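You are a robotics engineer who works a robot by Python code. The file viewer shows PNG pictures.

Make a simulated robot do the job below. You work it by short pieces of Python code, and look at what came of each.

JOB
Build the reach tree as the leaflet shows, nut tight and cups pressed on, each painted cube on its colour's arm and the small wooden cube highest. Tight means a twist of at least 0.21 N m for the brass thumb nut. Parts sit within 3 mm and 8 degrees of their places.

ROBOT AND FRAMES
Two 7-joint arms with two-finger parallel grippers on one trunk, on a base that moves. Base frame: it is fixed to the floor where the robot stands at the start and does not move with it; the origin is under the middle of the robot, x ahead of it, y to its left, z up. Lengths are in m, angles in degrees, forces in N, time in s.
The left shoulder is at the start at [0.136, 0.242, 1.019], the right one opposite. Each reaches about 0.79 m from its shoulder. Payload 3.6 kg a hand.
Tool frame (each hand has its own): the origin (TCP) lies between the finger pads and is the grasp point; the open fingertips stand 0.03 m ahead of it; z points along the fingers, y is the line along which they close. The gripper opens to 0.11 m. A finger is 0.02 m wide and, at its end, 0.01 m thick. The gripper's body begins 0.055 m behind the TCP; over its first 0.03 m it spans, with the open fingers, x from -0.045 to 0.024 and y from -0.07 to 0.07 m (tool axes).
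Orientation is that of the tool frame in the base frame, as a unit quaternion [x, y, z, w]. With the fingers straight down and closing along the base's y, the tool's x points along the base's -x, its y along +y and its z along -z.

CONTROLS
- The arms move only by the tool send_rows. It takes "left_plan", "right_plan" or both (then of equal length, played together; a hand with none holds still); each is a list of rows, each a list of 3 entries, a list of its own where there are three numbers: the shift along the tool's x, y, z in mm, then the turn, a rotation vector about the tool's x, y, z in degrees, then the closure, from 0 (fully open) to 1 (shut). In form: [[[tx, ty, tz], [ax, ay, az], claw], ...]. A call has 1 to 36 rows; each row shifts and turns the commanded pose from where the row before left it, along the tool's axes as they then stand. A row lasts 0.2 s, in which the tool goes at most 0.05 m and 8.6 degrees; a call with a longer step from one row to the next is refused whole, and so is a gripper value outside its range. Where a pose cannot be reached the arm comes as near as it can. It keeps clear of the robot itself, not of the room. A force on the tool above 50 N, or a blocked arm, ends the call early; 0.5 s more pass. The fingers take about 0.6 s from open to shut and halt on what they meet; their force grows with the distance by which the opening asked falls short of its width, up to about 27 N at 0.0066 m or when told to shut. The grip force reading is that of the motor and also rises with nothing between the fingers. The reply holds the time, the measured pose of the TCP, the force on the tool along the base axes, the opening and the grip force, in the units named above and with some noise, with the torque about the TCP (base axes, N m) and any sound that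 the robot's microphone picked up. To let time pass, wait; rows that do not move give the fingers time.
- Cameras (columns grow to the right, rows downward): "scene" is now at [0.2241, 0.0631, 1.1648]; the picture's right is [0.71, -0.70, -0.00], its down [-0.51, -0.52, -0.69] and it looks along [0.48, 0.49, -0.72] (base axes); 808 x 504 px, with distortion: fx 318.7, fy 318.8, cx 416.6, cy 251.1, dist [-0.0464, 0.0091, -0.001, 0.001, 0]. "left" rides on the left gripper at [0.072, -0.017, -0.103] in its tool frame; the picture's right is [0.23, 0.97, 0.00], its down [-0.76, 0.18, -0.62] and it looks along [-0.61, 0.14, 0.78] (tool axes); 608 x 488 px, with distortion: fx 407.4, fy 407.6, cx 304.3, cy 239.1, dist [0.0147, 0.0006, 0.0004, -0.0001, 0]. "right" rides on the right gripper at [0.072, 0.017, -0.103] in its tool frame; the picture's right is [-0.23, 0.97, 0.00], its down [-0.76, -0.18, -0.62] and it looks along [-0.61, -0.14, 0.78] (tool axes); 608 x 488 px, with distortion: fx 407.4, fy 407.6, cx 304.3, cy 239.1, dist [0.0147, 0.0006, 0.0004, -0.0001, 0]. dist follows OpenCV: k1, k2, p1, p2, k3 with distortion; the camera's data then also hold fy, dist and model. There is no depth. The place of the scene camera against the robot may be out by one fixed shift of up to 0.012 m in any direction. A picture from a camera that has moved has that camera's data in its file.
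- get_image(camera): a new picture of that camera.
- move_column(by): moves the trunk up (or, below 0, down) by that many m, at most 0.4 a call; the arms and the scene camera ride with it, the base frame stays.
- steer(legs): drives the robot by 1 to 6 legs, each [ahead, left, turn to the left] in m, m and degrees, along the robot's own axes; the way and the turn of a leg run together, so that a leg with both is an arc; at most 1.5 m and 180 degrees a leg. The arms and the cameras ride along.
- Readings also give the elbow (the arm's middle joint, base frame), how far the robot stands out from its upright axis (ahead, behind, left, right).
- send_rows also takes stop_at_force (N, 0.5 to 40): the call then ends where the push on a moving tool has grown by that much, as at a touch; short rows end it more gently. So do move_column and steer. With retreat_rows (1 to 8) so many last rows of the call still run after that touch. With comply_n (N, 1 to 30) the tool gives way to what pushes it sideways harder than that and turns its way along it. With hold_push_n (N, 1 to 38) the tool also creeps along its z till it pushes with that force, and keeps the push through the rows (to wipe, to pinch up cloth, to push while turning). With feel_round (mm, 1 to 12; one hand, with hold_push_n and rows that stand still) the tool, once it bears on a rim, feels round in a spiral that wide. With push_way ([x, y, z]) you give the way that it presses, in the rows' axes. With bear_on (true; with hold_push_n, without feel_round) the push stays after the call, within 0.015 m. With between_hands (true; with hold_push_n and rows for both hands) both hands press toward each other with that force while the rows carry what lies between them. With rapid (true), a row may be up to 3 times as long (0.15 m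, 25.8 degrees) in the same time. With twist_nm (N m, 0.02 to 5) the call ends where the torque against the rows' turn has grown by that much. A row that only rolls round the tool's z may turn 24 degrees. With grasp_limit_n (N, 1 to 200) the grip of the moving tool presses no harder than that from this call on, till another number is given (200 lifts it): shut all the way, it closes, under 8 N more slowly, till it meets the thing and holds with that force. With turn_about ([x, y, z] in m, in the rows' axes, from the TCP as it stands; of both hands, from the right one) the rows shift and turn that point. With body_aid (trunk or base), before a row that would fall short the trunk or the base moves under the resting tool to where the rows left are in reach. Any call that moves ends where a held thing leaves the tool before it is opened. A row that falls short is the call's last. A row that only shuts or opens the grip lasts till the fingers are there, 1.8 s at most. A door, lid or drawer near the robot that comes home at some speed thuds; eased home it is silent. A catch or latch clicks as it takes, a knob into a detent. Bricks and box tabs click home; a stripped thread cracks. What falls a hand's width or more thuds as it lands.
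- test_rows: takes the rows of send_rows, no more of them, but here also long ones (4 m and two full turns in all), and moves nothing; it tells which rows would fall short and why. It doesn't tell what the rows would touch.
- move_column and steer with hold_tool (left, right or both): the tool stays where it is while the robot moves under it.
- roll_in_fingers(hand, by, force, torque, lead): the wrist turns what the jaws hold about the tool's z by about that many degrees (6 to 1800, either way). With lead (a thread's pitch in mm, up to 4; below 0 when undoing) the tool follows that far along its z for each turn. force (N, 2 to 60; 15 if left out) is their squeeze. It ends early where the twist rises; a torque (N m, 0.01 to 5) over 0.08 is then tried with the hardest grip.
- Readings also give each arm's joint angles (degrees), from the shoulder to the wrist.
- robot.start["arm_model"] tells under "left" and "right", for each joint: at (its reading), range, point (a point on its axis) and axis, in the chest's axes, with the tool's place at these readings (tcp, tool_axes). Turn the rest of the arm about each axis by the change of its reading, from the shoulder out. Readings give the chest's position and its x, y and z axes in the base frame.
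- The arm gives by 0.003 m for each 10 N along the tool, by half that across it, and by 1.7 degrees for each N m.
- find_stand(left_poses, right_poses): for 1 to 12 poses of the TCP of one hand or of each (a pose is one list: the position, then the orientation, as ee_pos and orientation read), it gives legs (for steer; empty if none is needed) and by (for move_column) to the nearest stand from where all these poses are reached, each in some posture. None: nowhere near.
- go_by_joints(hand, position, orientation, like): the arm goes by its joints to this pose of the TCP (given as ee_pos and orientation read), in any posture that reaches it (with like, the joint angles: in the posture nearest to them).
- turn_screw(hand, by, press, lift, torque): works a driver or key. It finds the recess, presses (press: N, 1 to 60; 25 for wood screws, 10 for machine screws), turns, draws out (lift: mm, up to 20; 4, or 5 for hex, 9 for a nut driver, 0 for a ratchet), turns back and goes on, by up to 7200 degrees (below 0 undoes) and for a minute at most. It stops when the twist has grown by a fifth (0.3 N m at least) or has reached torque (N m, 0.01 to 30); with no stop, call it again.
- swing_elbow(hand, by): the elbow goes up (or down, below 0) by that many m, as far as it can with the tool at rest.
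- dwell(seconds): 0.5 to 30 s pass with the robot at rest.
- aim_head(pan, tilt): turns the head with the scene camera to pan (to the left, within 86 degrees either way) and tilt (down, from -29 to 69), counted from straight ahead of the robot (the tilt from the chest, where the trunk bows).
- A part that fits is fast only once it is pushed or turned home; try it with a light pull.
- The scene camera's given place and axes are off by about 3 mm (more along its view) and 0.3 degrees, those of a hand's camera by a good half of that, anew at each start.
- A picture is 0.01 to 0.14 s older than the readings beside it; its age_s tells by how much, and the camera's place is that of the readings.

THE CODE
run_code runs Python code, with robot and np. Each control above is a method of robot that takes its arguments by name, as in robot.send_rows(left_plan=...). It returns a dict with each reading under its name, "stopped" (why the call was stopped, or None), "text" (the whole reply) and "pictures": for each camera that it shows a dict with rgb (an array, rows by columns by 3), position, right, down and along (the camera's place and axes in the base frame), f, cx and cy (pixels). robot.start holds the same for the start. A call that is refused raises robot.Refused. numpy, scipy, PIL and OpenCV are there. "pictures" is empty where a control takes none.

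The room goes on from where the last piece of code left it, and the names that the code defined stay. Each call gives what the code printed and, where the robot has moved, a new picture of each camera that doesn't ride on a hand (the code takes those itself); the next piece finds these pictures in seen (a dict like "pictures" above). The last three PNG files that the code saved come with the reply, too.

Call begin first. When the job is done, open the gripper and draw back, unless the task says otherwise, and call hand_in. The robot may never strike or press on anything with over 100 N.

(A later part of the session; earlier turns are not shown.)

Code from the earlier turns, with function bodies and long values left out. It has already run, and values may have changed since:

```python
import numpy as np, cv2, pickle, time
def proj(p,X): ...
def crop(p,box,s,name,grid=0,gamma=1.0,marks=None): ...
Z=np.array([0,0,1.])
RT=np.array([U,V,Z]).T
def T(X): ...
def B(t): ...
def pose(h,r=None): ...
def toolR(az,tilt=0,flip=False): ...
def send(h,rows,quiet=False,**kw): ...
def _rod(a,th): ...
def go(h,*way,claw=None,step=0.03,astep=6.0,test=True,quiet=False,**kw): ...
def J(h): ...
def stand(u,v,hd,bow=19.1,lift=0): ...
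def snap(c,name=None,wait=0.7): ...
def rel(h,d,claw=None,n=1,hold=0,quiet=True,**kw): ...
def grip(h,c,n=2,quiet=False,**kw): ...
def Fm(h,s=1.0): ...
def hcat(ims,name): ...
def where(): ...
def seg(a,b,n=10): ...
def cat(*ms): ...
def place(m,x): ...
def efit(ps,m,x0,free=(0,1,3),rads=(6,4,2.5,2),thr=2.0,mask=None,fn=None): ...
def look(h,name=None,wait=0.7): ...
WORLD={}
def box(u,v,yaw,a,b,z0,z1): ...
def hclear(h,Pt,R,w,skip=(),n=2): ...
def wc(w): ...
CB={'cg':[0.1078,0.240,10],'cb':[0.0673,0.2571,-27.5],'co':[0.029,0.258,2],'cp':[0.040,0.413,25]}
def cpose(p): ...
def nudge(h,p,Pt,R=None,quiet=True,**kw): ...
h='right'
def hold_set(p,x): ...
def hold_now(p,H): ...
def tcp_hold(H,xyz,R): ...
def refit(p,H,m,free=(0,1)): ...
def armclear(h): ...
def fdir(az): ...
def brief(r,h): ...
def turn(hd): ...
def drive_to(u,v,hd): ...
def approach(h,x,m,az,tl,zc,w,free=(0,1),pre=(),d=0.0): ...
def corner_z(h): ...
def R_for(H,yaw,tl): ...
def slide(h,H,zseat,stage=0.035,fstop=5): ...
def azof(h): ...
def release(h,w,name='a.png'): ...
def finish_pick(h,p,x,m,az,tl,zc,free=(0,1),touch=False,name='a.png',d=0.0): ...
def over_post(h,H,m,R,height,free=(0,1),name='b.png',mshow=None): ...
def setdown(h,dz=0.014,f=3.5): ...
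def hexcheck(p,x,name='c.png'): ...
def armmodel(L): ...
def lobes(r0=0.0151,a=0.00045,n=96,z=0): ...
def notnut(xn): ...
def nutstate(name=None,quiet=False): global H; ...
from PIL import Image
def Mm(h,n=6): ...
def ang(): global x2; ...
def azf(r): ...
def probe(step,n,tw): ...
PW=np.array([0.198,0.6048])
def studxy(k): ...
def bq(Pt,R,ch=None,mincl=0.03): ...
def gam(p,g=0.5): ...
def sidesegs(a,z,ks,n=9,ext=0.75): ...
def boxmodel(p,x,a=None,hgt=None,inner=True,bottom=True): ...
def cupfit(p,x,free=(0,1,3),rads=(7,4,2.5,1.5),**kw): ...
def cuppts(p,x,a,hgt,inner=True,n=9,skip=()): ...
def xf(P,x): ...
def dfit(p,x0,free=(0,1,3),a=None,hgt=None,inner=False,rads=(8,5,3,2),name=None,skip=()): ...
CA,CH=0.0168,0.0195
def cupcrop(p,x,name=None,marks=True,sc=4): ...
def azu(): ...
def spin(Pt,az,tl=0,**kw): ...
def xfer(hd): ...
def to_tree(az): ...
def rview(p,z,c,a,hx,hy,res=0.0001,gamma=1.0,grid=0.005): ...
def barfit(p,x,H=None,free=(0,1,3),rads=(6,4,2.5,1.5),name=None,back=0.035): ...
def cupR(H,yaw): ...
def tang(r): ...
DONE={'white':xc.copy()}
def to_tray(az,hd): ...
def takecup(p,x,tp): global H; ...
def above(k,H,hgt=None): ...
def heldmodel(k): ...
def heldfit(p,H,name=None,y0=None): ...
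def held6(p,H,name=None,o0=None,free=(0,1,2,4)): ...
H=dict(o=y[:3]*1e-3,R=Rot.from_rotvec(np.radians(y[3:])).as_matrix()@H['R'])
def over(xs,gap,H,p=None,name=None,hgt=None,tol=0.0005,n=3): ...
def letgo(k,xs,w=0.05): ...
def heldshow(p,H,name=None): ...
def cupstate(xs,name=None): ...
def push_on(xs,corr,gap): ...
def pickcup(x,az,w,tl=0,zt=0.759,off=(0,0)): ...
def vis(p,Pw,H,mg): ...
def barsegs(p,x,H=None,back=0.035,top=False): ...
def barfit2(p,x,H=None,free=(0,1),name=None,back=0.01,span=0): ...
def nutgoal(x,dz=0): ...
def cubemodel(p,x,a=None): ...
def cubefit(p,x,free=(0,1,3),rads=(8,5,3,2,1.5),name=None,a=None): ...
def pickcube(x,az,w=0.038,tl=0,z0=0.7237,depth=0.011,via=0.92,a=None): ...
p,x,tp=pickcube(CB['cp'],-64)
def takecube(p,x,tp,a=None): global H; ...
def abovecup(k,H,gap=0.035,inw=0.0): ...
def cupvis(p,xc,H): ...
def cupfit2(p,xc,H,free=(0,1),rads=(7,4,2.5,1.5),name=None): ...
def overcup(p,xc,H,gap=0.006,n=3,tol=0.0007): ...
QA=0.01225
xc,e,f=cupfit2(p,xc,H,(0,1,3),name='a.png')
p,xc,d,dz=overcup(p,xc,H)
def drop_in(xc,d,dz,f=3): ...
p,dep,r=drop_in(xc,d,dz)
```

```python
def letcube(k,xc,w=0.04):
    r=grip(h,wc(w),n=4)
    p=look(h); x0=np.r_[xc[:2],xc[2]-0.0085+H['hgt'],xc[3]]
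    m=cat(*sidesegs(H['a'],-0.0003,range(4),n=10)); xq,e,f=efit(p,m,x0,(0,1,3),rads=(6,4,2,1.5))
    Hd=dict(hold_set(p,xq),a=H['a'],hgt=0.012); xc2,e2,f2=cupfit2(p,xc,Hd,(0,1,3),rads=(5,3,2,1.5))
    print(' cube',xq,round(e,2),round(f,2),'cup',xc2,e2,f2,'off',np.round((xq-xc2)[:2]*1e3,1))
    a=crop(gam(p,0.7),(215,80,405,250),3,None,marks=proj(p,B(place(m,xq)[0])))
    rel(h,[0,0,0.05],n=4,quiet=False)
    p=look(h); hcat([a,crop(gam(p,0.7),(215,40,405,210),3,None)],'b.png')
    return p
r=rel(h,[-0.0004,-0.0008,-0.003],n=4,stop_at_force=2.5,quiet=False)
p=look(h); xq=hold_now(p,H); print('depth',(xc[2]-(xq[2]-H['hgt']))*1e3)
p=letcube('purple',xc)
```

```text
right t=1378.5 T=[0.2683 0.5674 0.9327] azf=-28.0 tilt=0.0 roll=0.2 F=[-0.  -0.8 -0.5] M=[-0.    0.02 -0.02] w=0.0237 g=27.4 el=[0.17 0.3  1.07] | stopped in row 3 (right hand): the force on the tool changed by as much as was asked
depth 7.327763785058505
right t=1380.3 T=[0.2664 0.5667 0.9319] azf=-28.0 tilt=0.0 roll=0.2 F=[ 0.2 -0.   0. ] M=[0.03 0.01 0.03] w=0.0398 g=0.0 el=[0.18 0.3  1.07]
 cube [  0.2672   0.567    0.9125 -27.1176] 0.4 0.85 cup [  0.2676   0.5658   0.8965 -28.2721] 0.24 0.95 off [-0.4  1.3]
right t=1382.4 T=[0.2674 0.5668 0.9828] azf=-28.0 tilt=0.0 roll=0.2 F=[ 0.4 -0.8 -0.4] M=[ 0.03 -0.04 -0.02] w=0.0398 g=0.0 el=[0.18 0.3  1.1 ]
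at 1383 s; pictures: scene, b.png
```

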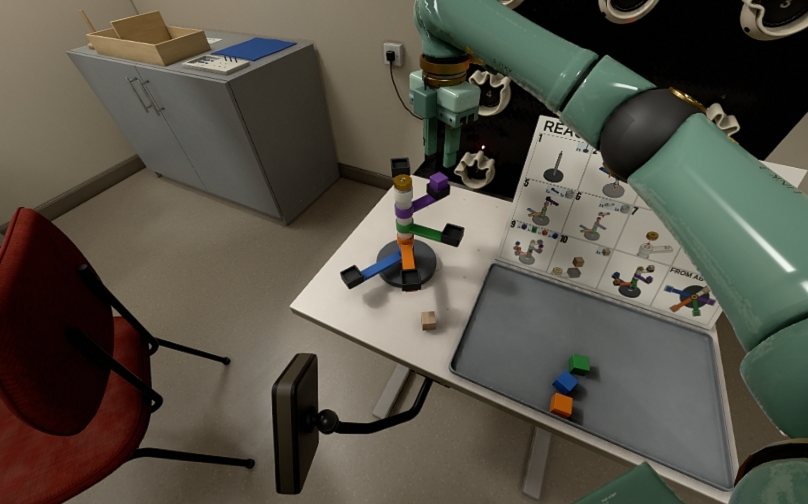

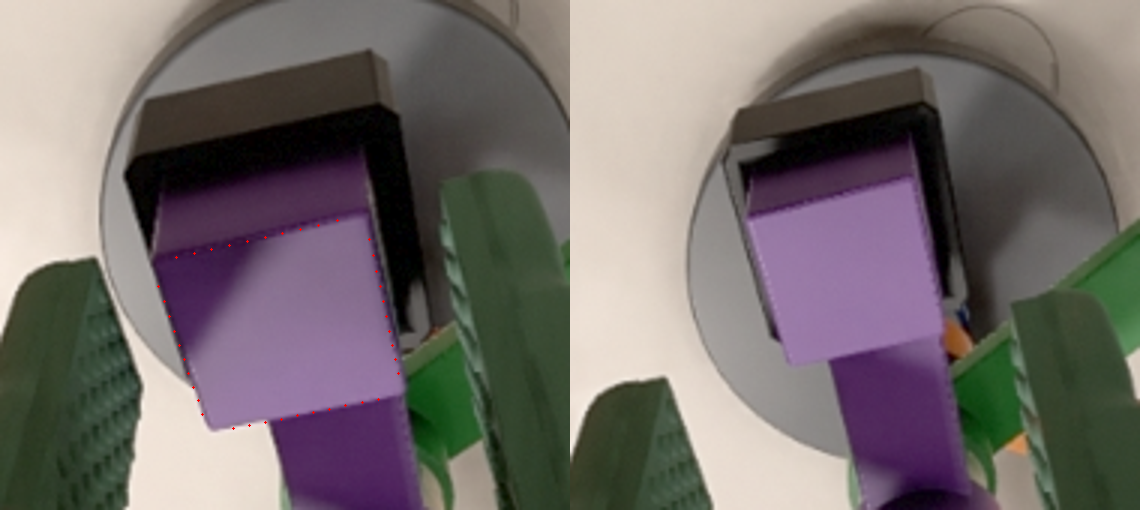

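```python
WORLD['qpurple']=[box(xc[0],xc[1],xc[3],0.0125,0.0125,xc[2],xc[2]+0.017)]
to_tray(-170,6)
p,x,tp=pickcube(CB['cg'],-170,w=0.036)
```

```text
right t=1383.9 T=[0.2672 0.5658 1.0279] azf=-28.0 tilt=0.0 roll=0.2 F=[-0.8 -0.6  0. ] M=[ 0.01  0.03 -0.01] w=0.0398 g=0.0 el=[0.17 0.31 1.13]
right t=1388.1 T=[0.1407 0.4983 1.031 ] azf=-130.3 tilt=-0.3 roll=-0.2 F=[ 0.1  0.  -0.5] M=[-0.02  0.01 -0.03] w=0.0398 g=0.1 el=[0.18 0.21 1.2 ]
drive (array([-0.3574,  0.277 ]), 6.0) None [0.559, 0.308, 0.694, 0.501] []
[ 126.3   42.4  -99.6  102.5  144.8 -113.    91.8] 0.24
right t=1393.9 T=[0.1089 0.2392 0.9165] azf=-169.8 tilt=-0.0 roll=0.1 F=[ 0.3  0.7 -1.4] M=[-0.   -0.03 -0.02] w=0.0358 g=0.0 el=[ 0.06 -0.04  1.15]
right t=1395.3 T=[0.1057 0.2407 0.8185] azf=-170.1 tilt=0.1 roll=0.1 F=[0.7 0.3 0.7] M=[-0.01 -0.02 -0.02] w=0.0358 g=0.1 el=[ 0.07 -0.03  1.09]
[ 101.6   26.4 -106.4  108.3  109.2  -88.3  104.6] 0.195
 fit [0.1081 0.2401 0.7482 8.8201] 0.54 0.96
 fit [ 0.1088  0.2397  0.7482 10.5956] 0.56 0.86 [ 1.4  0.4 19.8]
at 1398 s; pictures: scene, a.png
```

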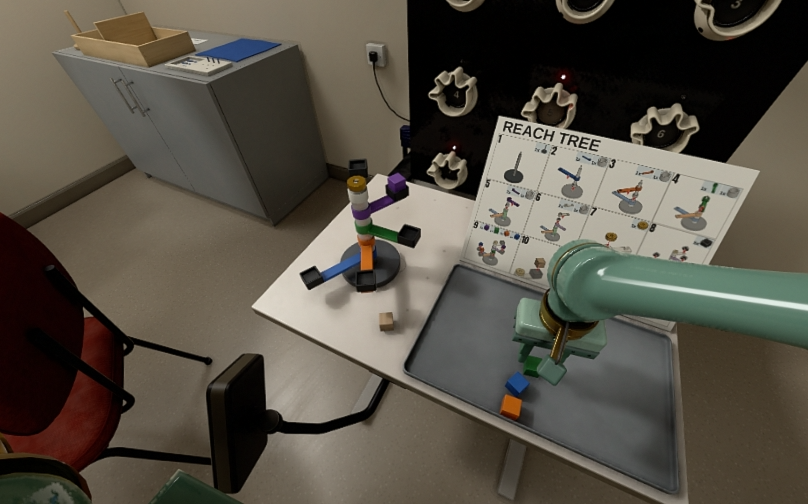

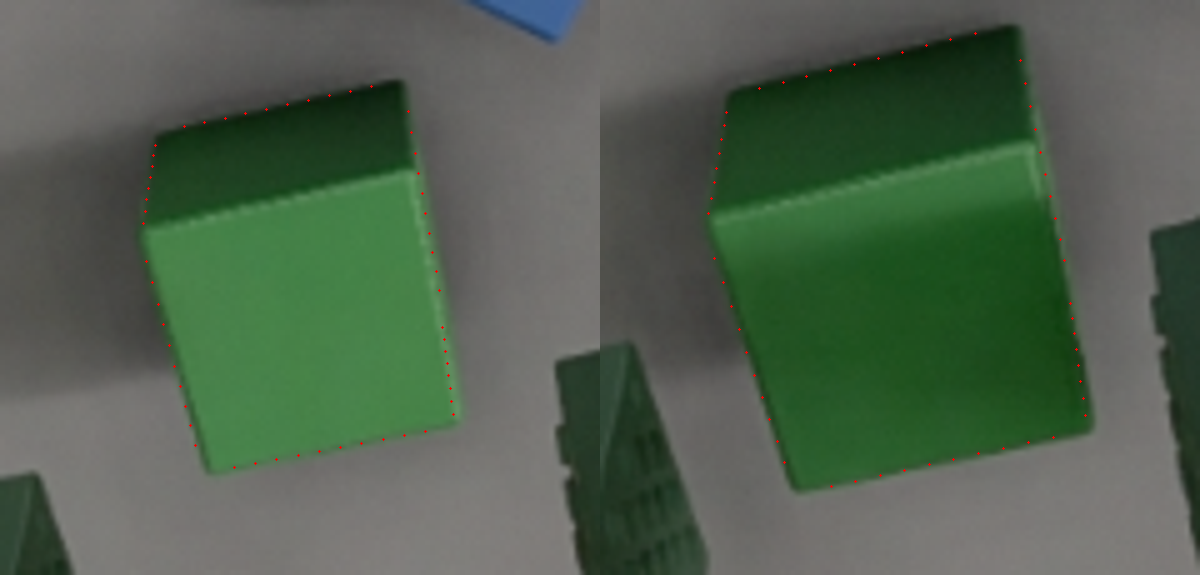

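```python
takecube(p,x,tp); WORLD.pop('cg',None)
def to_tree(az):
    hd=where()[1]; P=T(pose(h)[0]); X=xfer(hd)
    go(h,([np.clip(P[0],0.10,0.19),P[1],0.90],toolR(azu(),0,True)))
    spin(X,np.clip(az,-190,90)-(45.7-hd) if az-(45.7-hd)>-215+hd else -215+hd); turn(45.7); print(where(),J(h),armclear(h))
to_tree(-88)
p,xc=abovecup('green',H,gap=0.025,inw=0.005)
xc,e,f=cupfit2(p,xc,H,(0,1,3),name='a.png'); print(xc,e,f)
xc[3]=(xc[3]+DONE['green'][3])/2
p,xc,d,dz=overcup(p,xc,H)
```

```text
right t=1399.8 T=[0.1081 0.2382 0.7655] azf=-169.4 tilt=-0.0 roll=0.1 F=[-1.3  0.1 -0.2] M=[ 0.01  0.03 -0.01] w=0.0358 g=0.0 el=[ 0.07 -0.03  1.05]
 fit [ 0.1071  0.2405  0.7482 10.8536] 0.55 0.88 [ 1.4 -0.7 -1.2]
right t=1401.9 T=[0.1076 0.2397 0.7655] azf=-169.6 tilt=-0.2 roll=0.3 F=[ 0.3 -0.1  0.3] M=[-0.03  0.04  0.01] w=0.024 g=26.9 el=[ 0.07 -0.03  1.05]
 held [ 0.1072  0.2402  0.7482 10.5123] 0.43 0.59 [0.0004 0.0002 0.0178]
 lifted [ 0.03 -0.13  0.    0.  ] 0.18 0.64
right t=1406.4 T=[0.1067 0.2406 0.8988] azf=-169.4 tilt=0.1 roll=-0.2 F=[ 0.3 -0.4 -0.4] M=[-0.01  0.   -0.04] w=0.0241 g=26.9 el=[ 0.07 -0.04  1.14]
right t=1408.4 T=[0.1637 0.1305 1.0311] azf=-127.7 tilt=0.1 roll=-0.2 F=[-0.2  0.2  0.6] M=[ 0.01 -0.03  0.01] w=0.0241 g=26.7 el=[ 0.02 -0.12  1.18]
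drive (array([-0.3575,  0.2781]), 46.0) None [0.56, 0.322, 0.695, 0.499] []
(array([-0.3574,  0.2782]), 46.0) [ 121.2   43.   -92.6  103.   145.6 -119.4   54.5] 0.183
right t=1413.4 T=[0.2023 0.5084 1.0314] azf=-87.9 tilt=0.1 roll=-0.2 F=[ 1.  -0.2  0.3] M=[ 0.   -0.01  0.  ] w=0.0241 g=26.7 el=[0.19 0.22 1.17]
right t=1414.9 T=[0.1979 0.5157 0.9247] azf=-87.8 tilt=-0.1 roll=0.5 F=[0.7 0.4 0.4] M=[ 0.02  0.01 -0.01] w=0.0241 g=27.7 el=[0.2  0.23 1.11]
[ 104.3   43.9  -90.    93.5  127.1 -110.4   39.2] 0.128
[  0.2      0.5106   0.8585 -90.489 ] 0.43 0.93
 gap 7.3 cup [  0.2012   0.5098   0.8585 -89.2228] 0.2 0.98 err [-0.19 -1.26] yaw -0.2
 gap 5.3 cup [  0.2014   0.5105   0.8585 -89.2228] 0.22 0.98 err [-0.73 -0.6 ] yaw 0.4
 gap 6.4 cup [  0.2004   0.5102   0.8585 -89.2228] 0.21 0.95 err [ 0.57 -0.42] yaw -0.2
at 1421 s; pictures: scene, c.png, a.png, b.png
```

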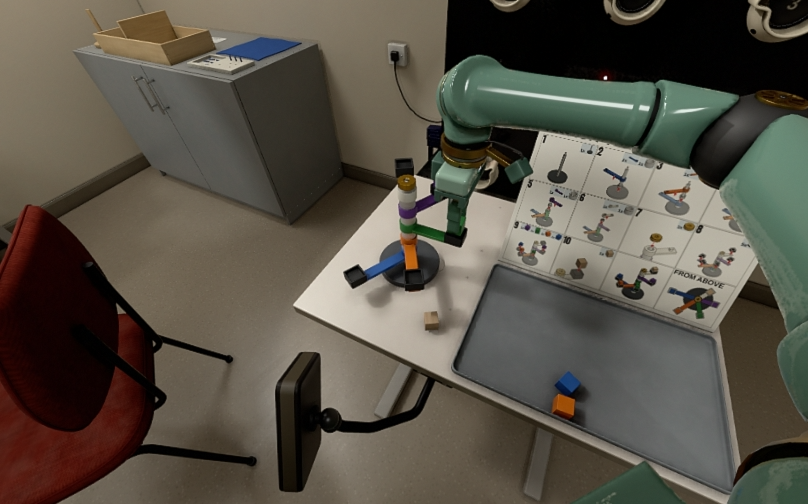

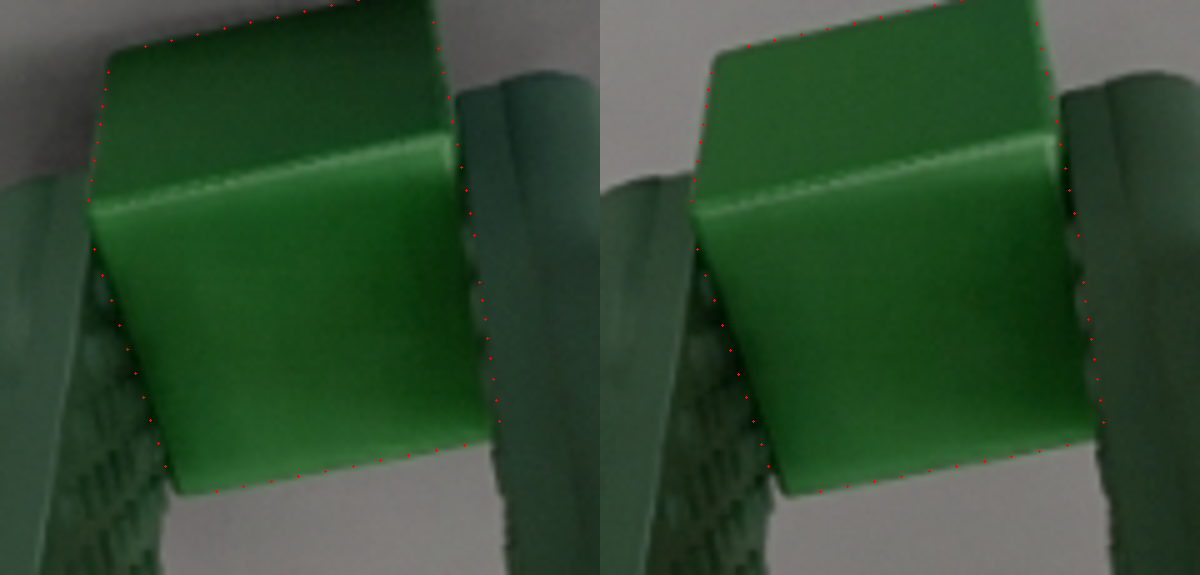

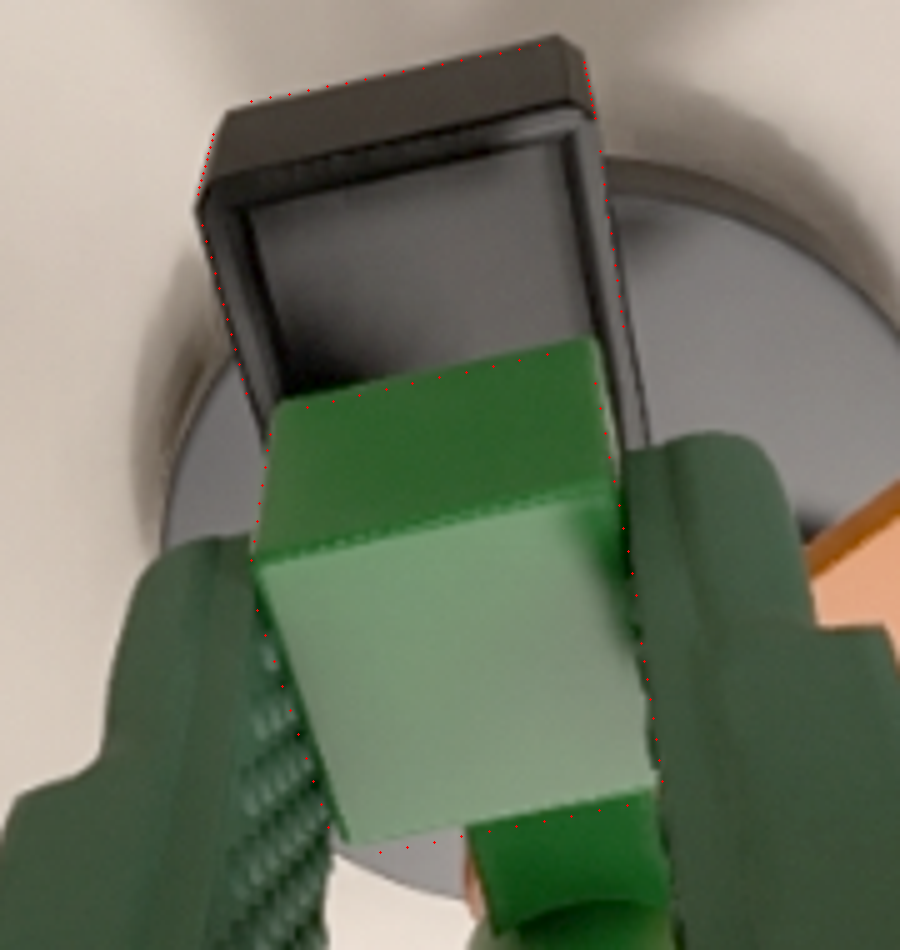

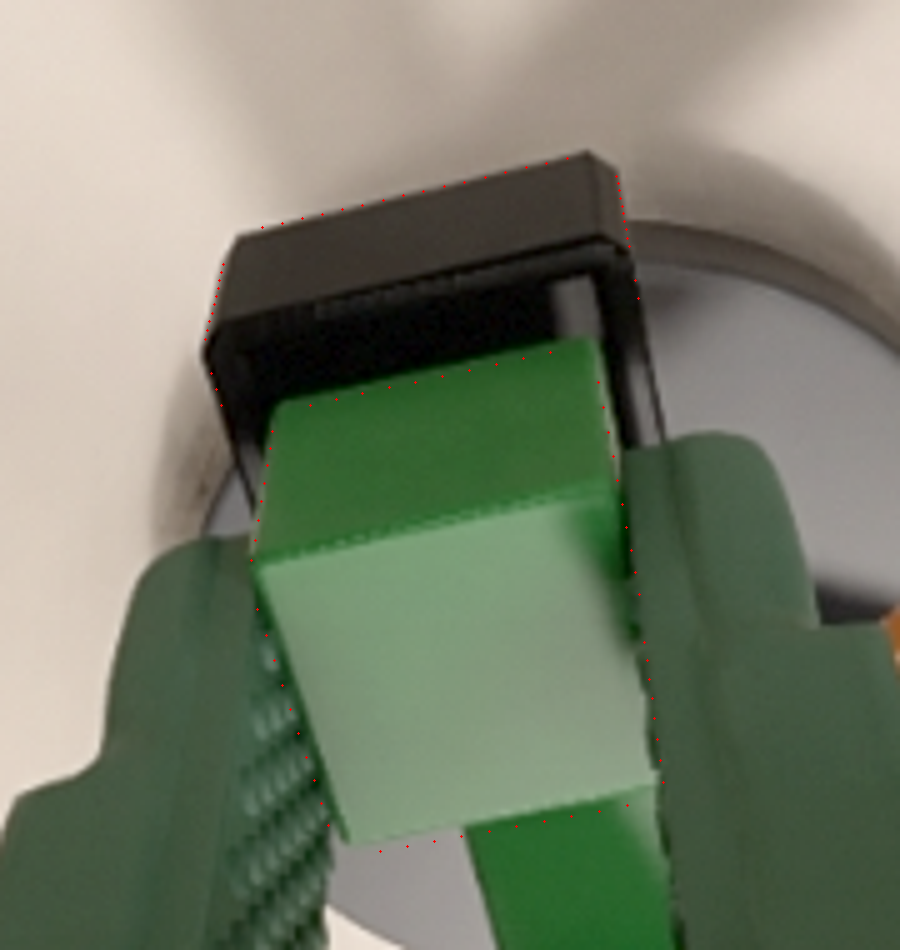

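```python
p,dep,r=drop_in(xc,np.array([0.0005,0.0]),dz)
if dep>0.0052 and 'pop' not in r['text']: p=letcube('green',xc); WORLD['qgreen']=[box(xc[0],xc[1],xc[3],0.0125,0.0125,xc[2],xc[2]+0.017)]
```

```text
right t=1423.4 T=[0.1985 0.5109 0.8942] azf=-89.0 tilt=-0.3 roll=-0.3 F=[0.7 0.8 0.8] M=[-0.01 -0.04 -0.01] w=0.0241 g=27.0 el=[0.2  0.22 1.09] | stopped in row 12 (right hand): the force on the tool changed by as much as was asked
 depth 4.9 F [0.8 0.2 1.4] err [1.15 0.06] 0.29 0.97
at 1424 s; pictures: scene, a.png
```

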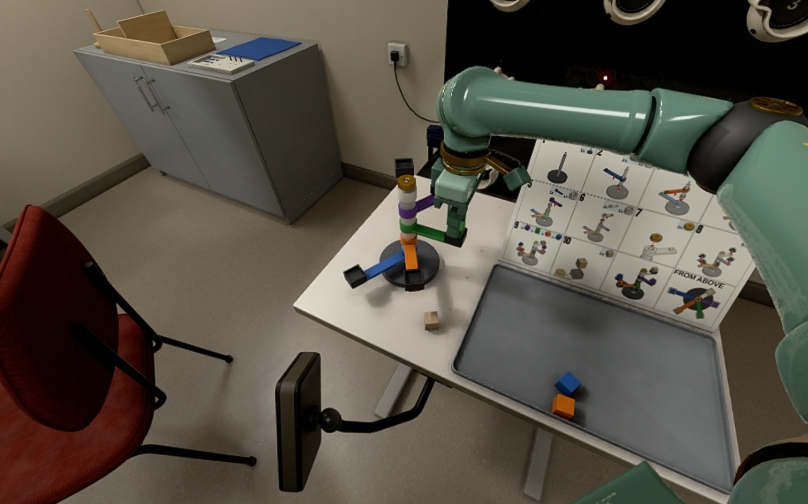

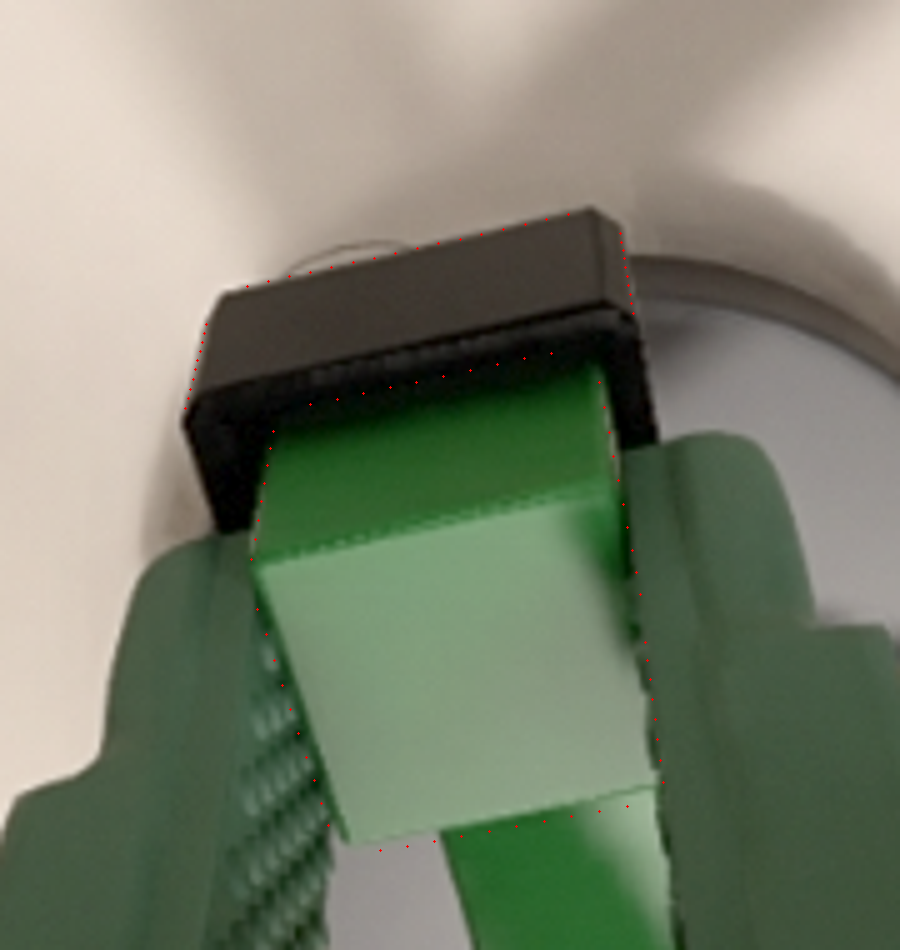

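```python
rel(h,[0.001,0,0.0005],hold=1)
r=rel(h,[0,0,-0.006],n=6,stop_at_force=3,quiet=False)
p=look(h); xq=hold_now(p,H); xc2,e,ff=cupfit2(p,xc,H,rads=(4,3,2,1.5),name='a.png'); print('depth',(xc[2]-(xq[2]-H['hgt']))*1e3,np.round((xc2-xq)[:2]*1e3,2))
m=cubemodel(p,xq); print(efit(p,m,xq,(0,1,2),rads=(4,3,2,1.5)),xq)
```

```text
right t=1425.8 T=[0.2001 0.511  0.8952] azf=-89.0 tilt=-0.2 roll=-0.3 F=[-0.2 -0.2 -1. ] M=[-0.07  0.01  0.  ] w=0.0241 g=27.6 el=[0.2  0.22 1.09] | stopped in row 4 (right hand): the force on the tool changed by as much as was asked
depth 4.82364869129126 [ 0.02 -0.96]
(array([ 0.1978,  0.5067,  0.8829, 90.9857]), 0.29837093723173036, 0.5714285714285714) [ 0.1998  0.5111  0.8782 90.9857]
at 1426 s; pictures: scene, a.png
```

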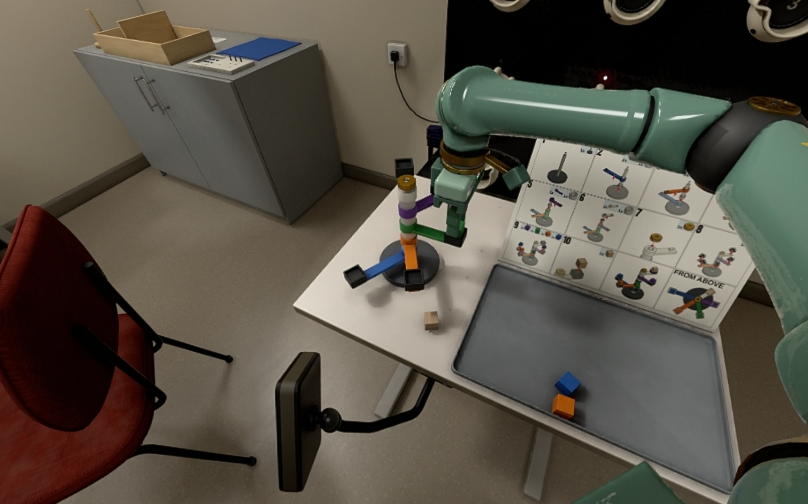

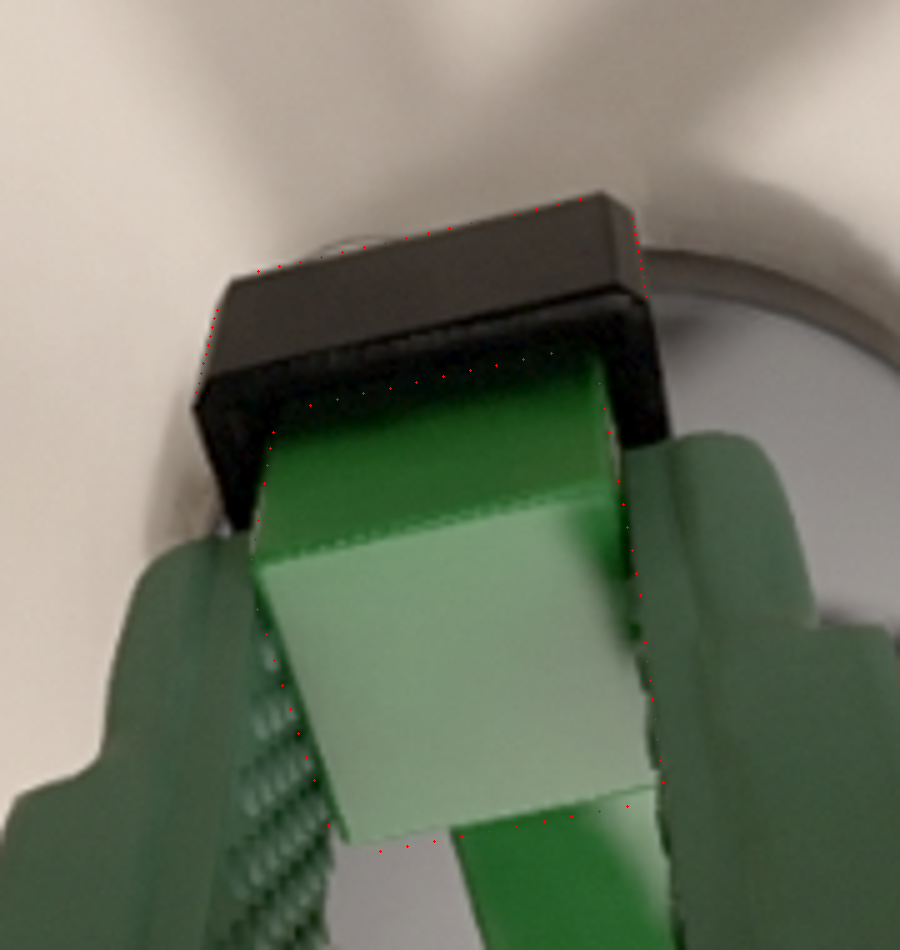

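```python
p=letcube('green',xc); WORLD['qgreen']=[box(xc[0],xc[1],xc[3],0.0125,0.0125,xc[2],xc[2]+0.017)]
s=snap('scene'); uv=proj(s,B(np.array([[*PW,0.86]])))[0]
crop(gam(s,0.7),(int(uv[0]-70),int(uv[1]-70),int(uv[0]+70),int(uv[1]+80)),6,'a.png')
```

```text
right t=1427.6 T=[0.2003 0.5107 0.8951] azf=-89.0 tilt=-0.2 roll=-0.3 F=[ 0.1 -0.5 -0.2] M=[ 0.   -0.01  0.03] w=0.0398 g=0.0 el=[0.2  0.22 1.09]
 cube [  0.2002   0.5125   0.8745 -88.1746] 0.46 0.85 cup [  0.1998   0.5101   0.8585 -88.4731] 0.13 0.95 off [0.4 2.4]
right t=1429.7 T=[0.1985 0.5114 0.9452] azf=-89.0 tilt=-0.2 roll=-0.3 F=[-0.3  0.7 -0.5] M=[ 0.02 -0.02  0.02] w=0.0398 g=0.0 el=[0.2  0.22 1.12]
at 1431 s; pictures: scene, b.png, a.png
```

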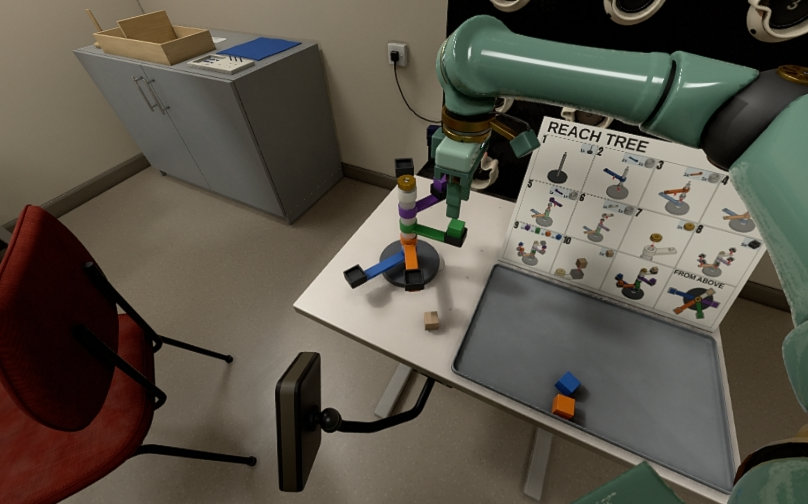

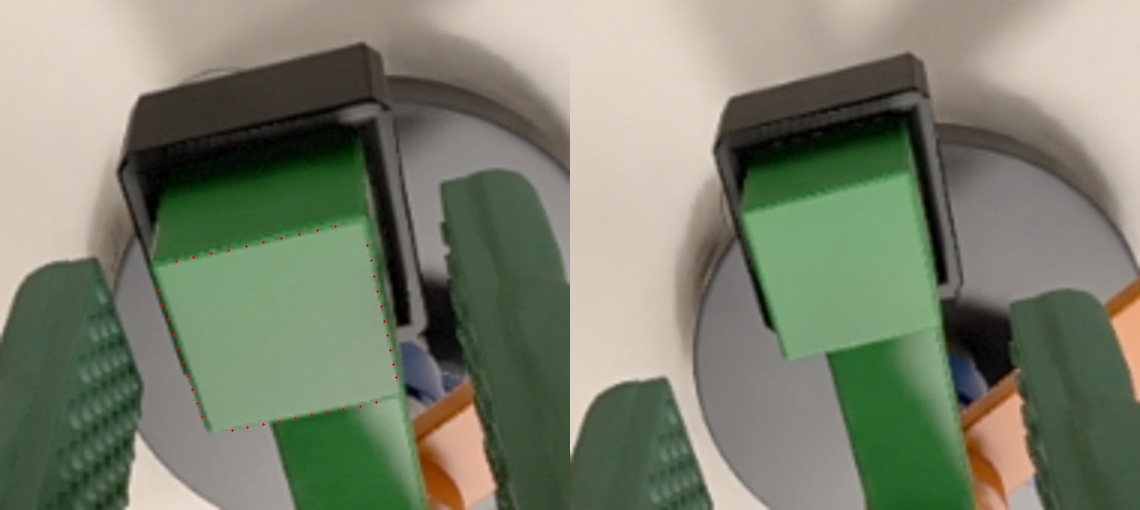

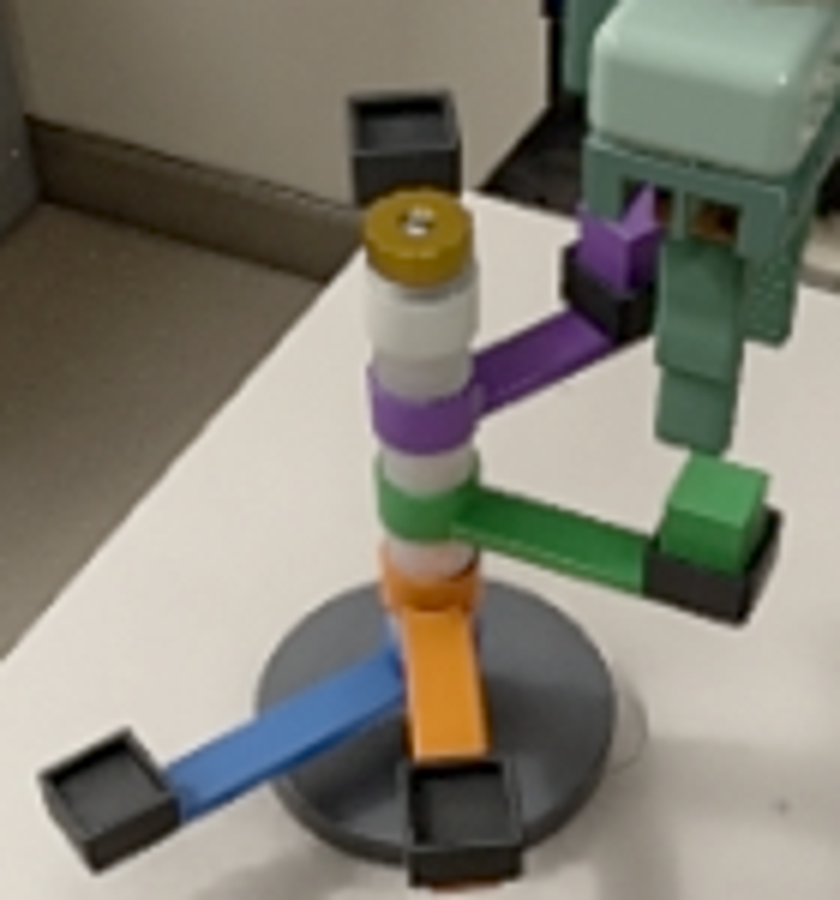

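```python
def lookpose(target,az,tl,dist=0.10):
    R=toolR(az,tl,True); return np.array(target)-(RT.T@R)[:,2]*dist,R
Pt,R=lookpose([0.2,0.51,0.865],182,-38,0.09); print(Pt,bq(Pt,R),hclear(h,Pt,R,0.09))
go(h,([0.19,0.50,1.0],None)); spin([0.13,0.50,1.0],-178,-15,claw=wc(0.09)); go(h,(Pt,R)); print(J(h),armclear(h))
ps=look(h); Image.fromarray(ps['rgb']).save('b.png')
c=proj(ps,B(np.array([[0.2,0.51,0.86]])))[0]
x0=np.r_[xc[:2],xc[2]-0.008+0.0245,xc[3]]
def wire(x,a,hg):
    Q=np.array([[i*a,j*a,z] for z in (0,-hg) for i,j in((1,1),(1,-1),(-1,-1),(-1,1))]); E=[(0,1),(1,2),(2,3),(3,0),(4,5),(5,6),(6,7),(7,4),(0,4),(1,5),(2,6),(3,7)]
    return xf(np.vstack([np.linspace(Q[i],Q[j],9) for i,j in E]),x)
crop(gam(ps,0.7),(int(c[0]-60),int(c[1]-55),int(c[0]+60),int(c[1]+55)),8,'a.png',marks=proj(ps,B(np.vstack([wire(x0,QA,0.016),wire(xc,CA,CH)]))))
```

```text
[0.1446 0.5081 0.9359] ([141, 19, -138, 120, 103, -86, 163], 9) [(33.6, 'fing', 'twhite'), (38.2, 'fing', 'stack')]
right t=1431.9 T=[0.1925 0.4991 1.0005] azf=-89.0 tilt=-0.2 roll=-0.3 F=[-0.3  0.3 -0.5] M=[-0.04 -0.01 -0.02] w=0.0398 g=0.1 el=[0.2  0.21 1.15]
right t=1435.6 T=[0.13   0.4999 0.9988] azf=-178.3 tilt=-14.8 roll=0.0 F=[ 0.5 -0.4  0. ] M=[0.   0.03 0.  ] w=0.0908 g=0.0 el=[0.18 0.23 1.22]
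right t=1436.8 T=[0.144  0.5093 0.9373] azf=-177.6 tilt=-38.1 roll=0.2 F=[-0.4  0.3 -0.1] M=[ 0.02 -0.01  0.01] w=0.0908 g=0.0 el=[0.17 0.28 1.21]
[ 127.8   29.8 -121.5  120.8  104.8 -107.8  168.3] 0.178
at 1437 s; pictures: scene, b.png, a.png
```

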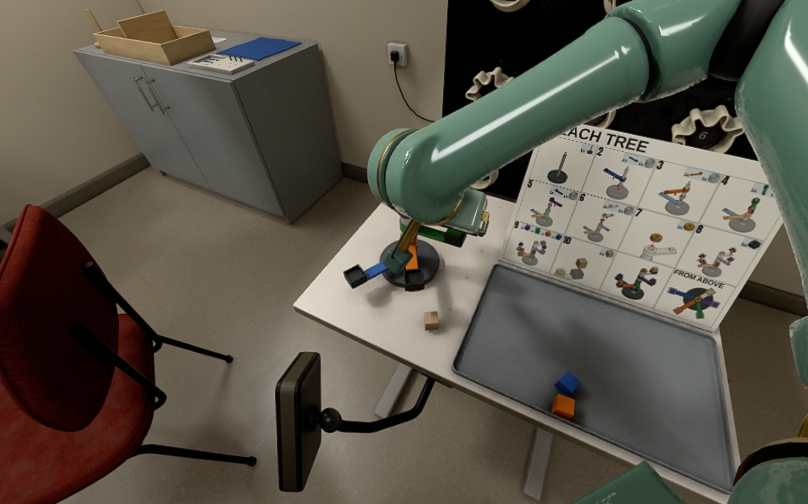

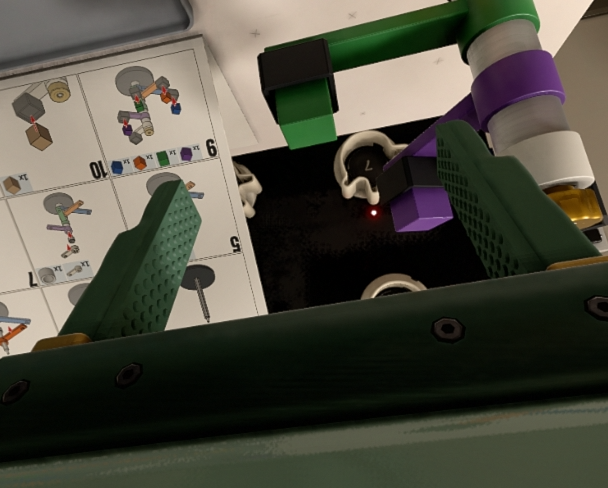

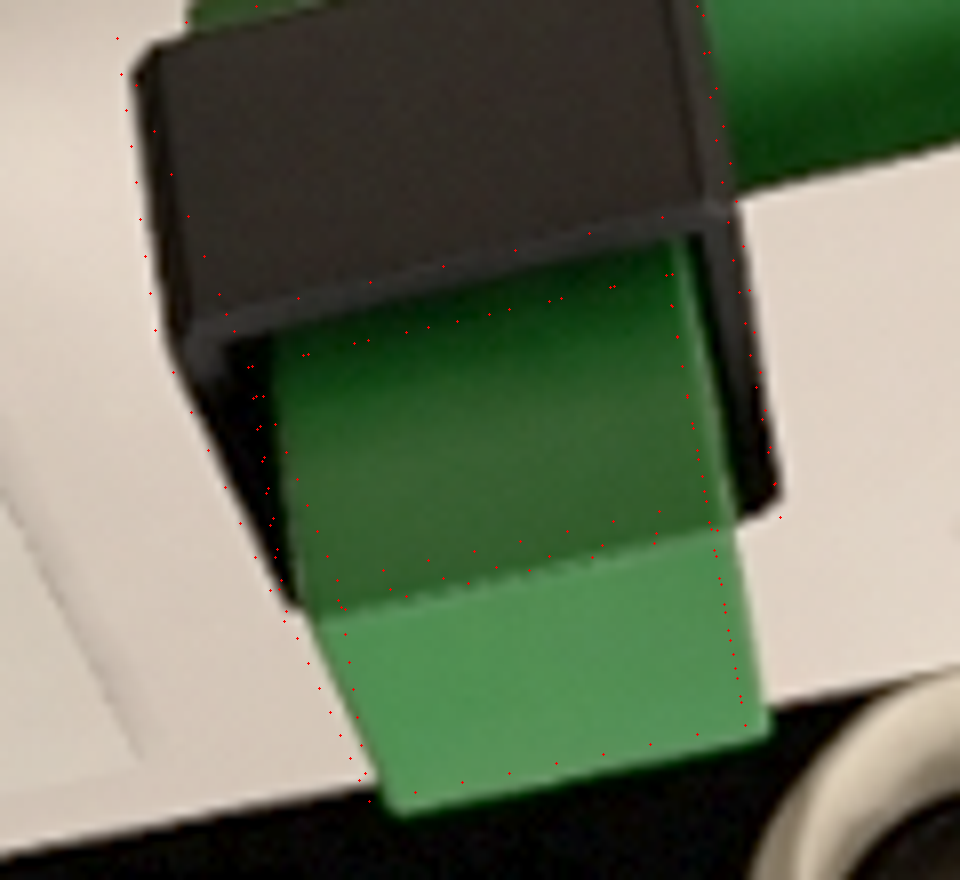

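```python
xo=DONE['orange']; WORLD['qorange']=[box(xo[0],xo[1],xo[3],0.0125,0.0125,xo[2],xo[2]+0.018)]
x=[0.084,0.504,30]
for az_,tl in ((210,-25),(210,-30),(210,-35),(30,25),(30,30),(30,35),(300,-30),(120,30)):
    R=toolR(az_,tl,True); Pt=np.r_[x[:2],0.738]-(RT.T@R)[:,2]*0.025
    print('cw   ',az_,tl,[bq(Pt,R,stand(-0.356,0.279,hd,13.1,0.074)) for hd in (35,45,)],hclear(h,Pt,R,0.036,skip=('cw',)))
go(h,([0.13,0.50,1.0],toolR(-178,-15,True)),([0.135,0.50,1.03],toolR(-170,0,True)),claw=wc(0.036))
to_tray(-207.5,2)
p,x,tp=pickcube(CB['cb'],-207.5,w=0.035)
```

```text
cw    210 -25 [([91, 22, -111, 111, 72, -92, 134], 33), ([100, 31, -123, 121, 70, -87, 146], 23)] [(18.9, 'body', 'cuporange'), (20.9, 'body', 'qorange')]
cw    210 -30 [([90, 21, -112, 113, 67, -96, 140], 31), ([90, 34, -114, 122, 65, -100, 148], 22)] [(26.3, 'body', 'cuporange'), (28.3, 'fing', 'rim')]
cw    210 -35 [([81, 23, -105, 114, 60, -106, 140], 30), ([84, 34, -111, 123, 61, -108, 151], 21)] [(27.3, 'fing', 'rim'), (33.7, 'body', 'cuporange')]
cw    30 25 [([91, 22, -111, 111, 72, -92, -46], 33), ([100, 31, -123, 121, 70, -87, -34], 23)] [(29.4, 'fing', 'rim'), (35.2, 'body', 'cuporange')]
cw    30 30 [([90, 21, -112, 113, 67, -96, -40], 31), ([99, 30, -124, 122, 65, -93, -28], 22)] [(28.3, 'fing', 'rim'), (40.7, 'fing', 'cuporange')]
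cw    30 35 [([89, 20, -114, 114, 62, -100, -35], 30), ([97, 28, -125, 123, 62, -99, -21], 21)] [(27.3, 'fing', 'rim'), (44.0, 'body', 'rim')]
cw    300 -30 [([86, 39, -101, 102, 98, -51, -11], 42), ([89, 54, -108, 112, 91, -43, -6], 32)] [(16.4, 'body', 'cuporange'), (16.6, 'body', 'cupgreen')]
cw    120 30 [([109, 28, -135, 102, 112, -23, 157], 12), ([117, 39, -147, 112, 95, -14, 171], 0)] [(16.6, 'body', 'cupgreen'), (21.9, 'body', 'qgreen')]
right t=1439.2 T=[0.1356 0.4999 1.0289] azf=-169.8 tilt=0.5 roll=-0.1 F=[-0.5 -1.   0.3] M=[ 0.   -0.02  0.01] w=0.0355 g=0.0 el=[0.18 0.21 1.21]
right t=1440.0 T=[0.1394 0.4993 1.03  ] azf=-163.8 tilt=0.1 roll=0.1 F=[ 1.4 -0.1  0.1] M=[ 0.   -0.01 -0.01] w=0.0355 g=0.0 el=[0.18 0.21 1.21]
drive (array([-0.3579,  0.2816]), 1.6000000000000014) None [0.555, 0.305, 0.695, 0.504] []
[ 130.    43.  -104.4  103.7  144.9 -109.2  123.3] 0.249
right t=1446.5 T=[0.0675 0.2575 0.9205] azf=152.6 tilt=0.2 roll=0.1 F=[0.3 0.1 0.4] M=[-0.01  0.    0.01] w=0.0355 g=0.0 el=[ 0.05 -0.02  1.18]
right t=1447.8 T=[0.0677 0.2551 0.8151] azf=152.4 tilt=-0.3 roll=0.1 F=[-0.2  0.7 -0.1] M=[-0.02  0.01  0.08] w=0.0355 g=0.1 el=[ 0.06 -0.01  1.11]
[ 105.7   17.2 -111.7  109.9  108.5  -82.6  146.6] 0.226
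 fit [  0.0682   0.2575   0.7482 -26.1257] 0.38 0.95
 fit [  0.0676   0.2566   0.7482 -26.9499] 0.49 0.93 [ 0.   0.9 19.1]
at 1450 s; pictures: scene, a.png
```

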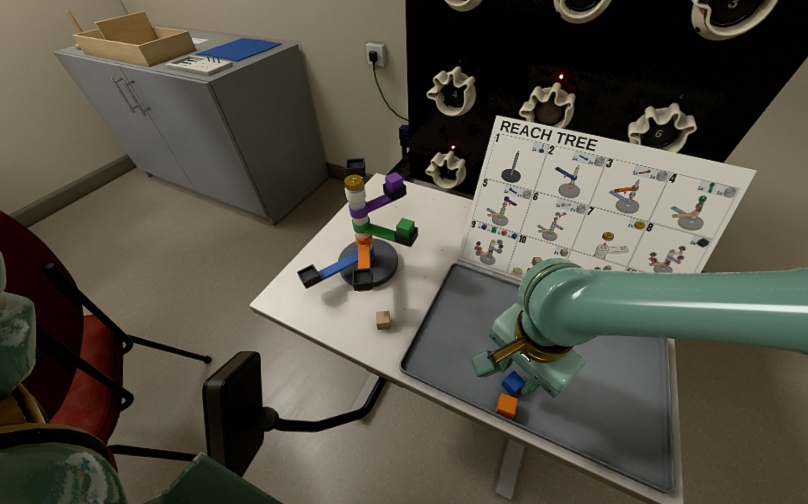

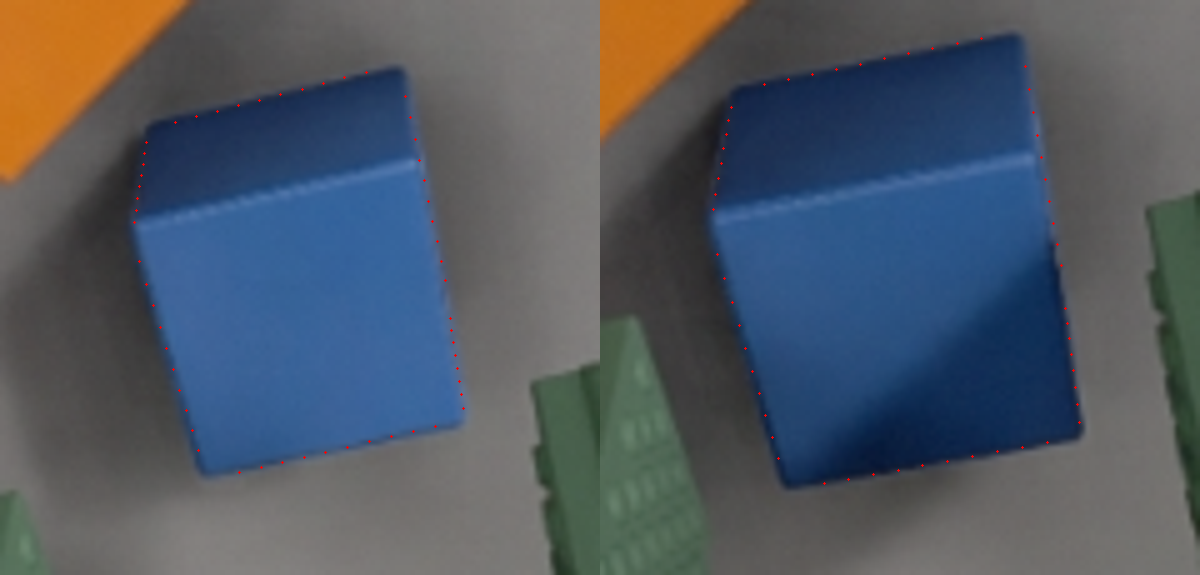

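```python
def recube(p,H):
    """re-measure the held cube by its near bottom edge and side edges"""
    x0=hold_now(p,H); x,e,f,_=cubefit(p,x0,free=(0,1),rads=(4,3,2,1.5),a=H['a']); print(' recube',np.round((x-x0)*1e3,2)[:2],e,f)
tp2=lambda x,up: tp(x,up-0.002)
takecube(p,x,tp2); WORLD.pop('cb',None)
to_tree(-209)
p,xc=abovecup('blue',H,gap=0.025,inw=0.005); recube(p,H)
xc,e,f=cupfit2(p,xc,H,(0,1),name='a.png'); print(xc,e,f)
p,xc,d,dz=overcup(p,xc,H)
```

```text
right t=1452.2 T=[0.0682 0.2573 0.7654] azf=153.3 tilt=-0.2 roll=0.3 F=[-0.6  0.5  0. ] M=[0.02 0.01 0.01] w=0.0355 g=0.2 el=[ 0.06 -0.01  1.07]
 fit [  0.0674   0.2575   0.7482 -26.5843] 0.56 0.88 [0.6 0.3 0.4]
right t=1453.9 T=[0.0682 0.2573 0.7657] azf=153.3 tilt=-0.1 roll=0.0 F=[-0.2 -0.   0.7] M=[0.   0.03 0.  ] w=0.024 g=26.8 el=[ 0.06 -0.01  1.07]
 held [  0.0679   0.2585   0.7482 -26.7964] 0.48 0.62 [0.0003 0.0001 0.0179]
 lifted [ 0.03 -0.03  0.    0.  ] 0.46 0.66
right t=1458.4 T=[0.0985 0.2572 0.9011] azf=153.4 tilt=-0.0 roll=-0.2 F=[0.3 0.9 0.1] M=[-0.04 -0.01  0.01] w=0.024 g=27.3 el=[ 0.06 -0.02  1.16]
right t=1460.4 T=[0.1535 0.0943 1.0282] azf=146.7 tilt=-0.1 roll=0.1 F=[0.6 0.1 0.5] M=[ 0.03 -0.    0.03] w=0.024 g=27.3 el=[-0.02 -0.14  1.22]
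drive (array([-0.3553,  0.2792]), 44.7) None [0.557, 0.324, 0.695, 0.503] []
(array([-0.3553,  0.2792]), 44.7) [ 131.4   42.4 -106.5  103.4  144.8 -107.3  127.2] 0.216
right t=1466.2 T=[0.0882 0.6655 1.029 ] azf=151.2 tilt=-0.3 roll=0.2 F=[-0.4  0.6  0.2] M=[ 0.02 -0.03  0.  ] w=0.024 g=27.1 el=[0.09 0.38 1.23]
right t=1467.8 T=[0.0963 0.664  0.8523] azf=151.1 tilt=-0.1 roll=-0.1 F=[-0.3  0.1  0.2] M=[ 0.   -0.02  0.01] w=0.024 g=26.5 el=[0.12 0.39 1.13]
[ 111.2    7.3 -117.1   68.1  131.7  -82.3  153.1] 0.184
 recube [-0.11  0.04] 0.39 0.62
[  0.0896   0.6662   0.7833 151.1146] 0.38 0.81
 gap 5.1 cup [  0.0883   0.666    0.7833 151.1146] 0.14 1.0 err [0.08 1.75] yaw 0.0
 gap 4.8 cup [  0.088    0.6664   0.7833 151.1146] 0.08 1.0 err [-0.46  0.41] yaw 0.1
at 1472 s; pictures: scene, c.png, a.png, b.png
```

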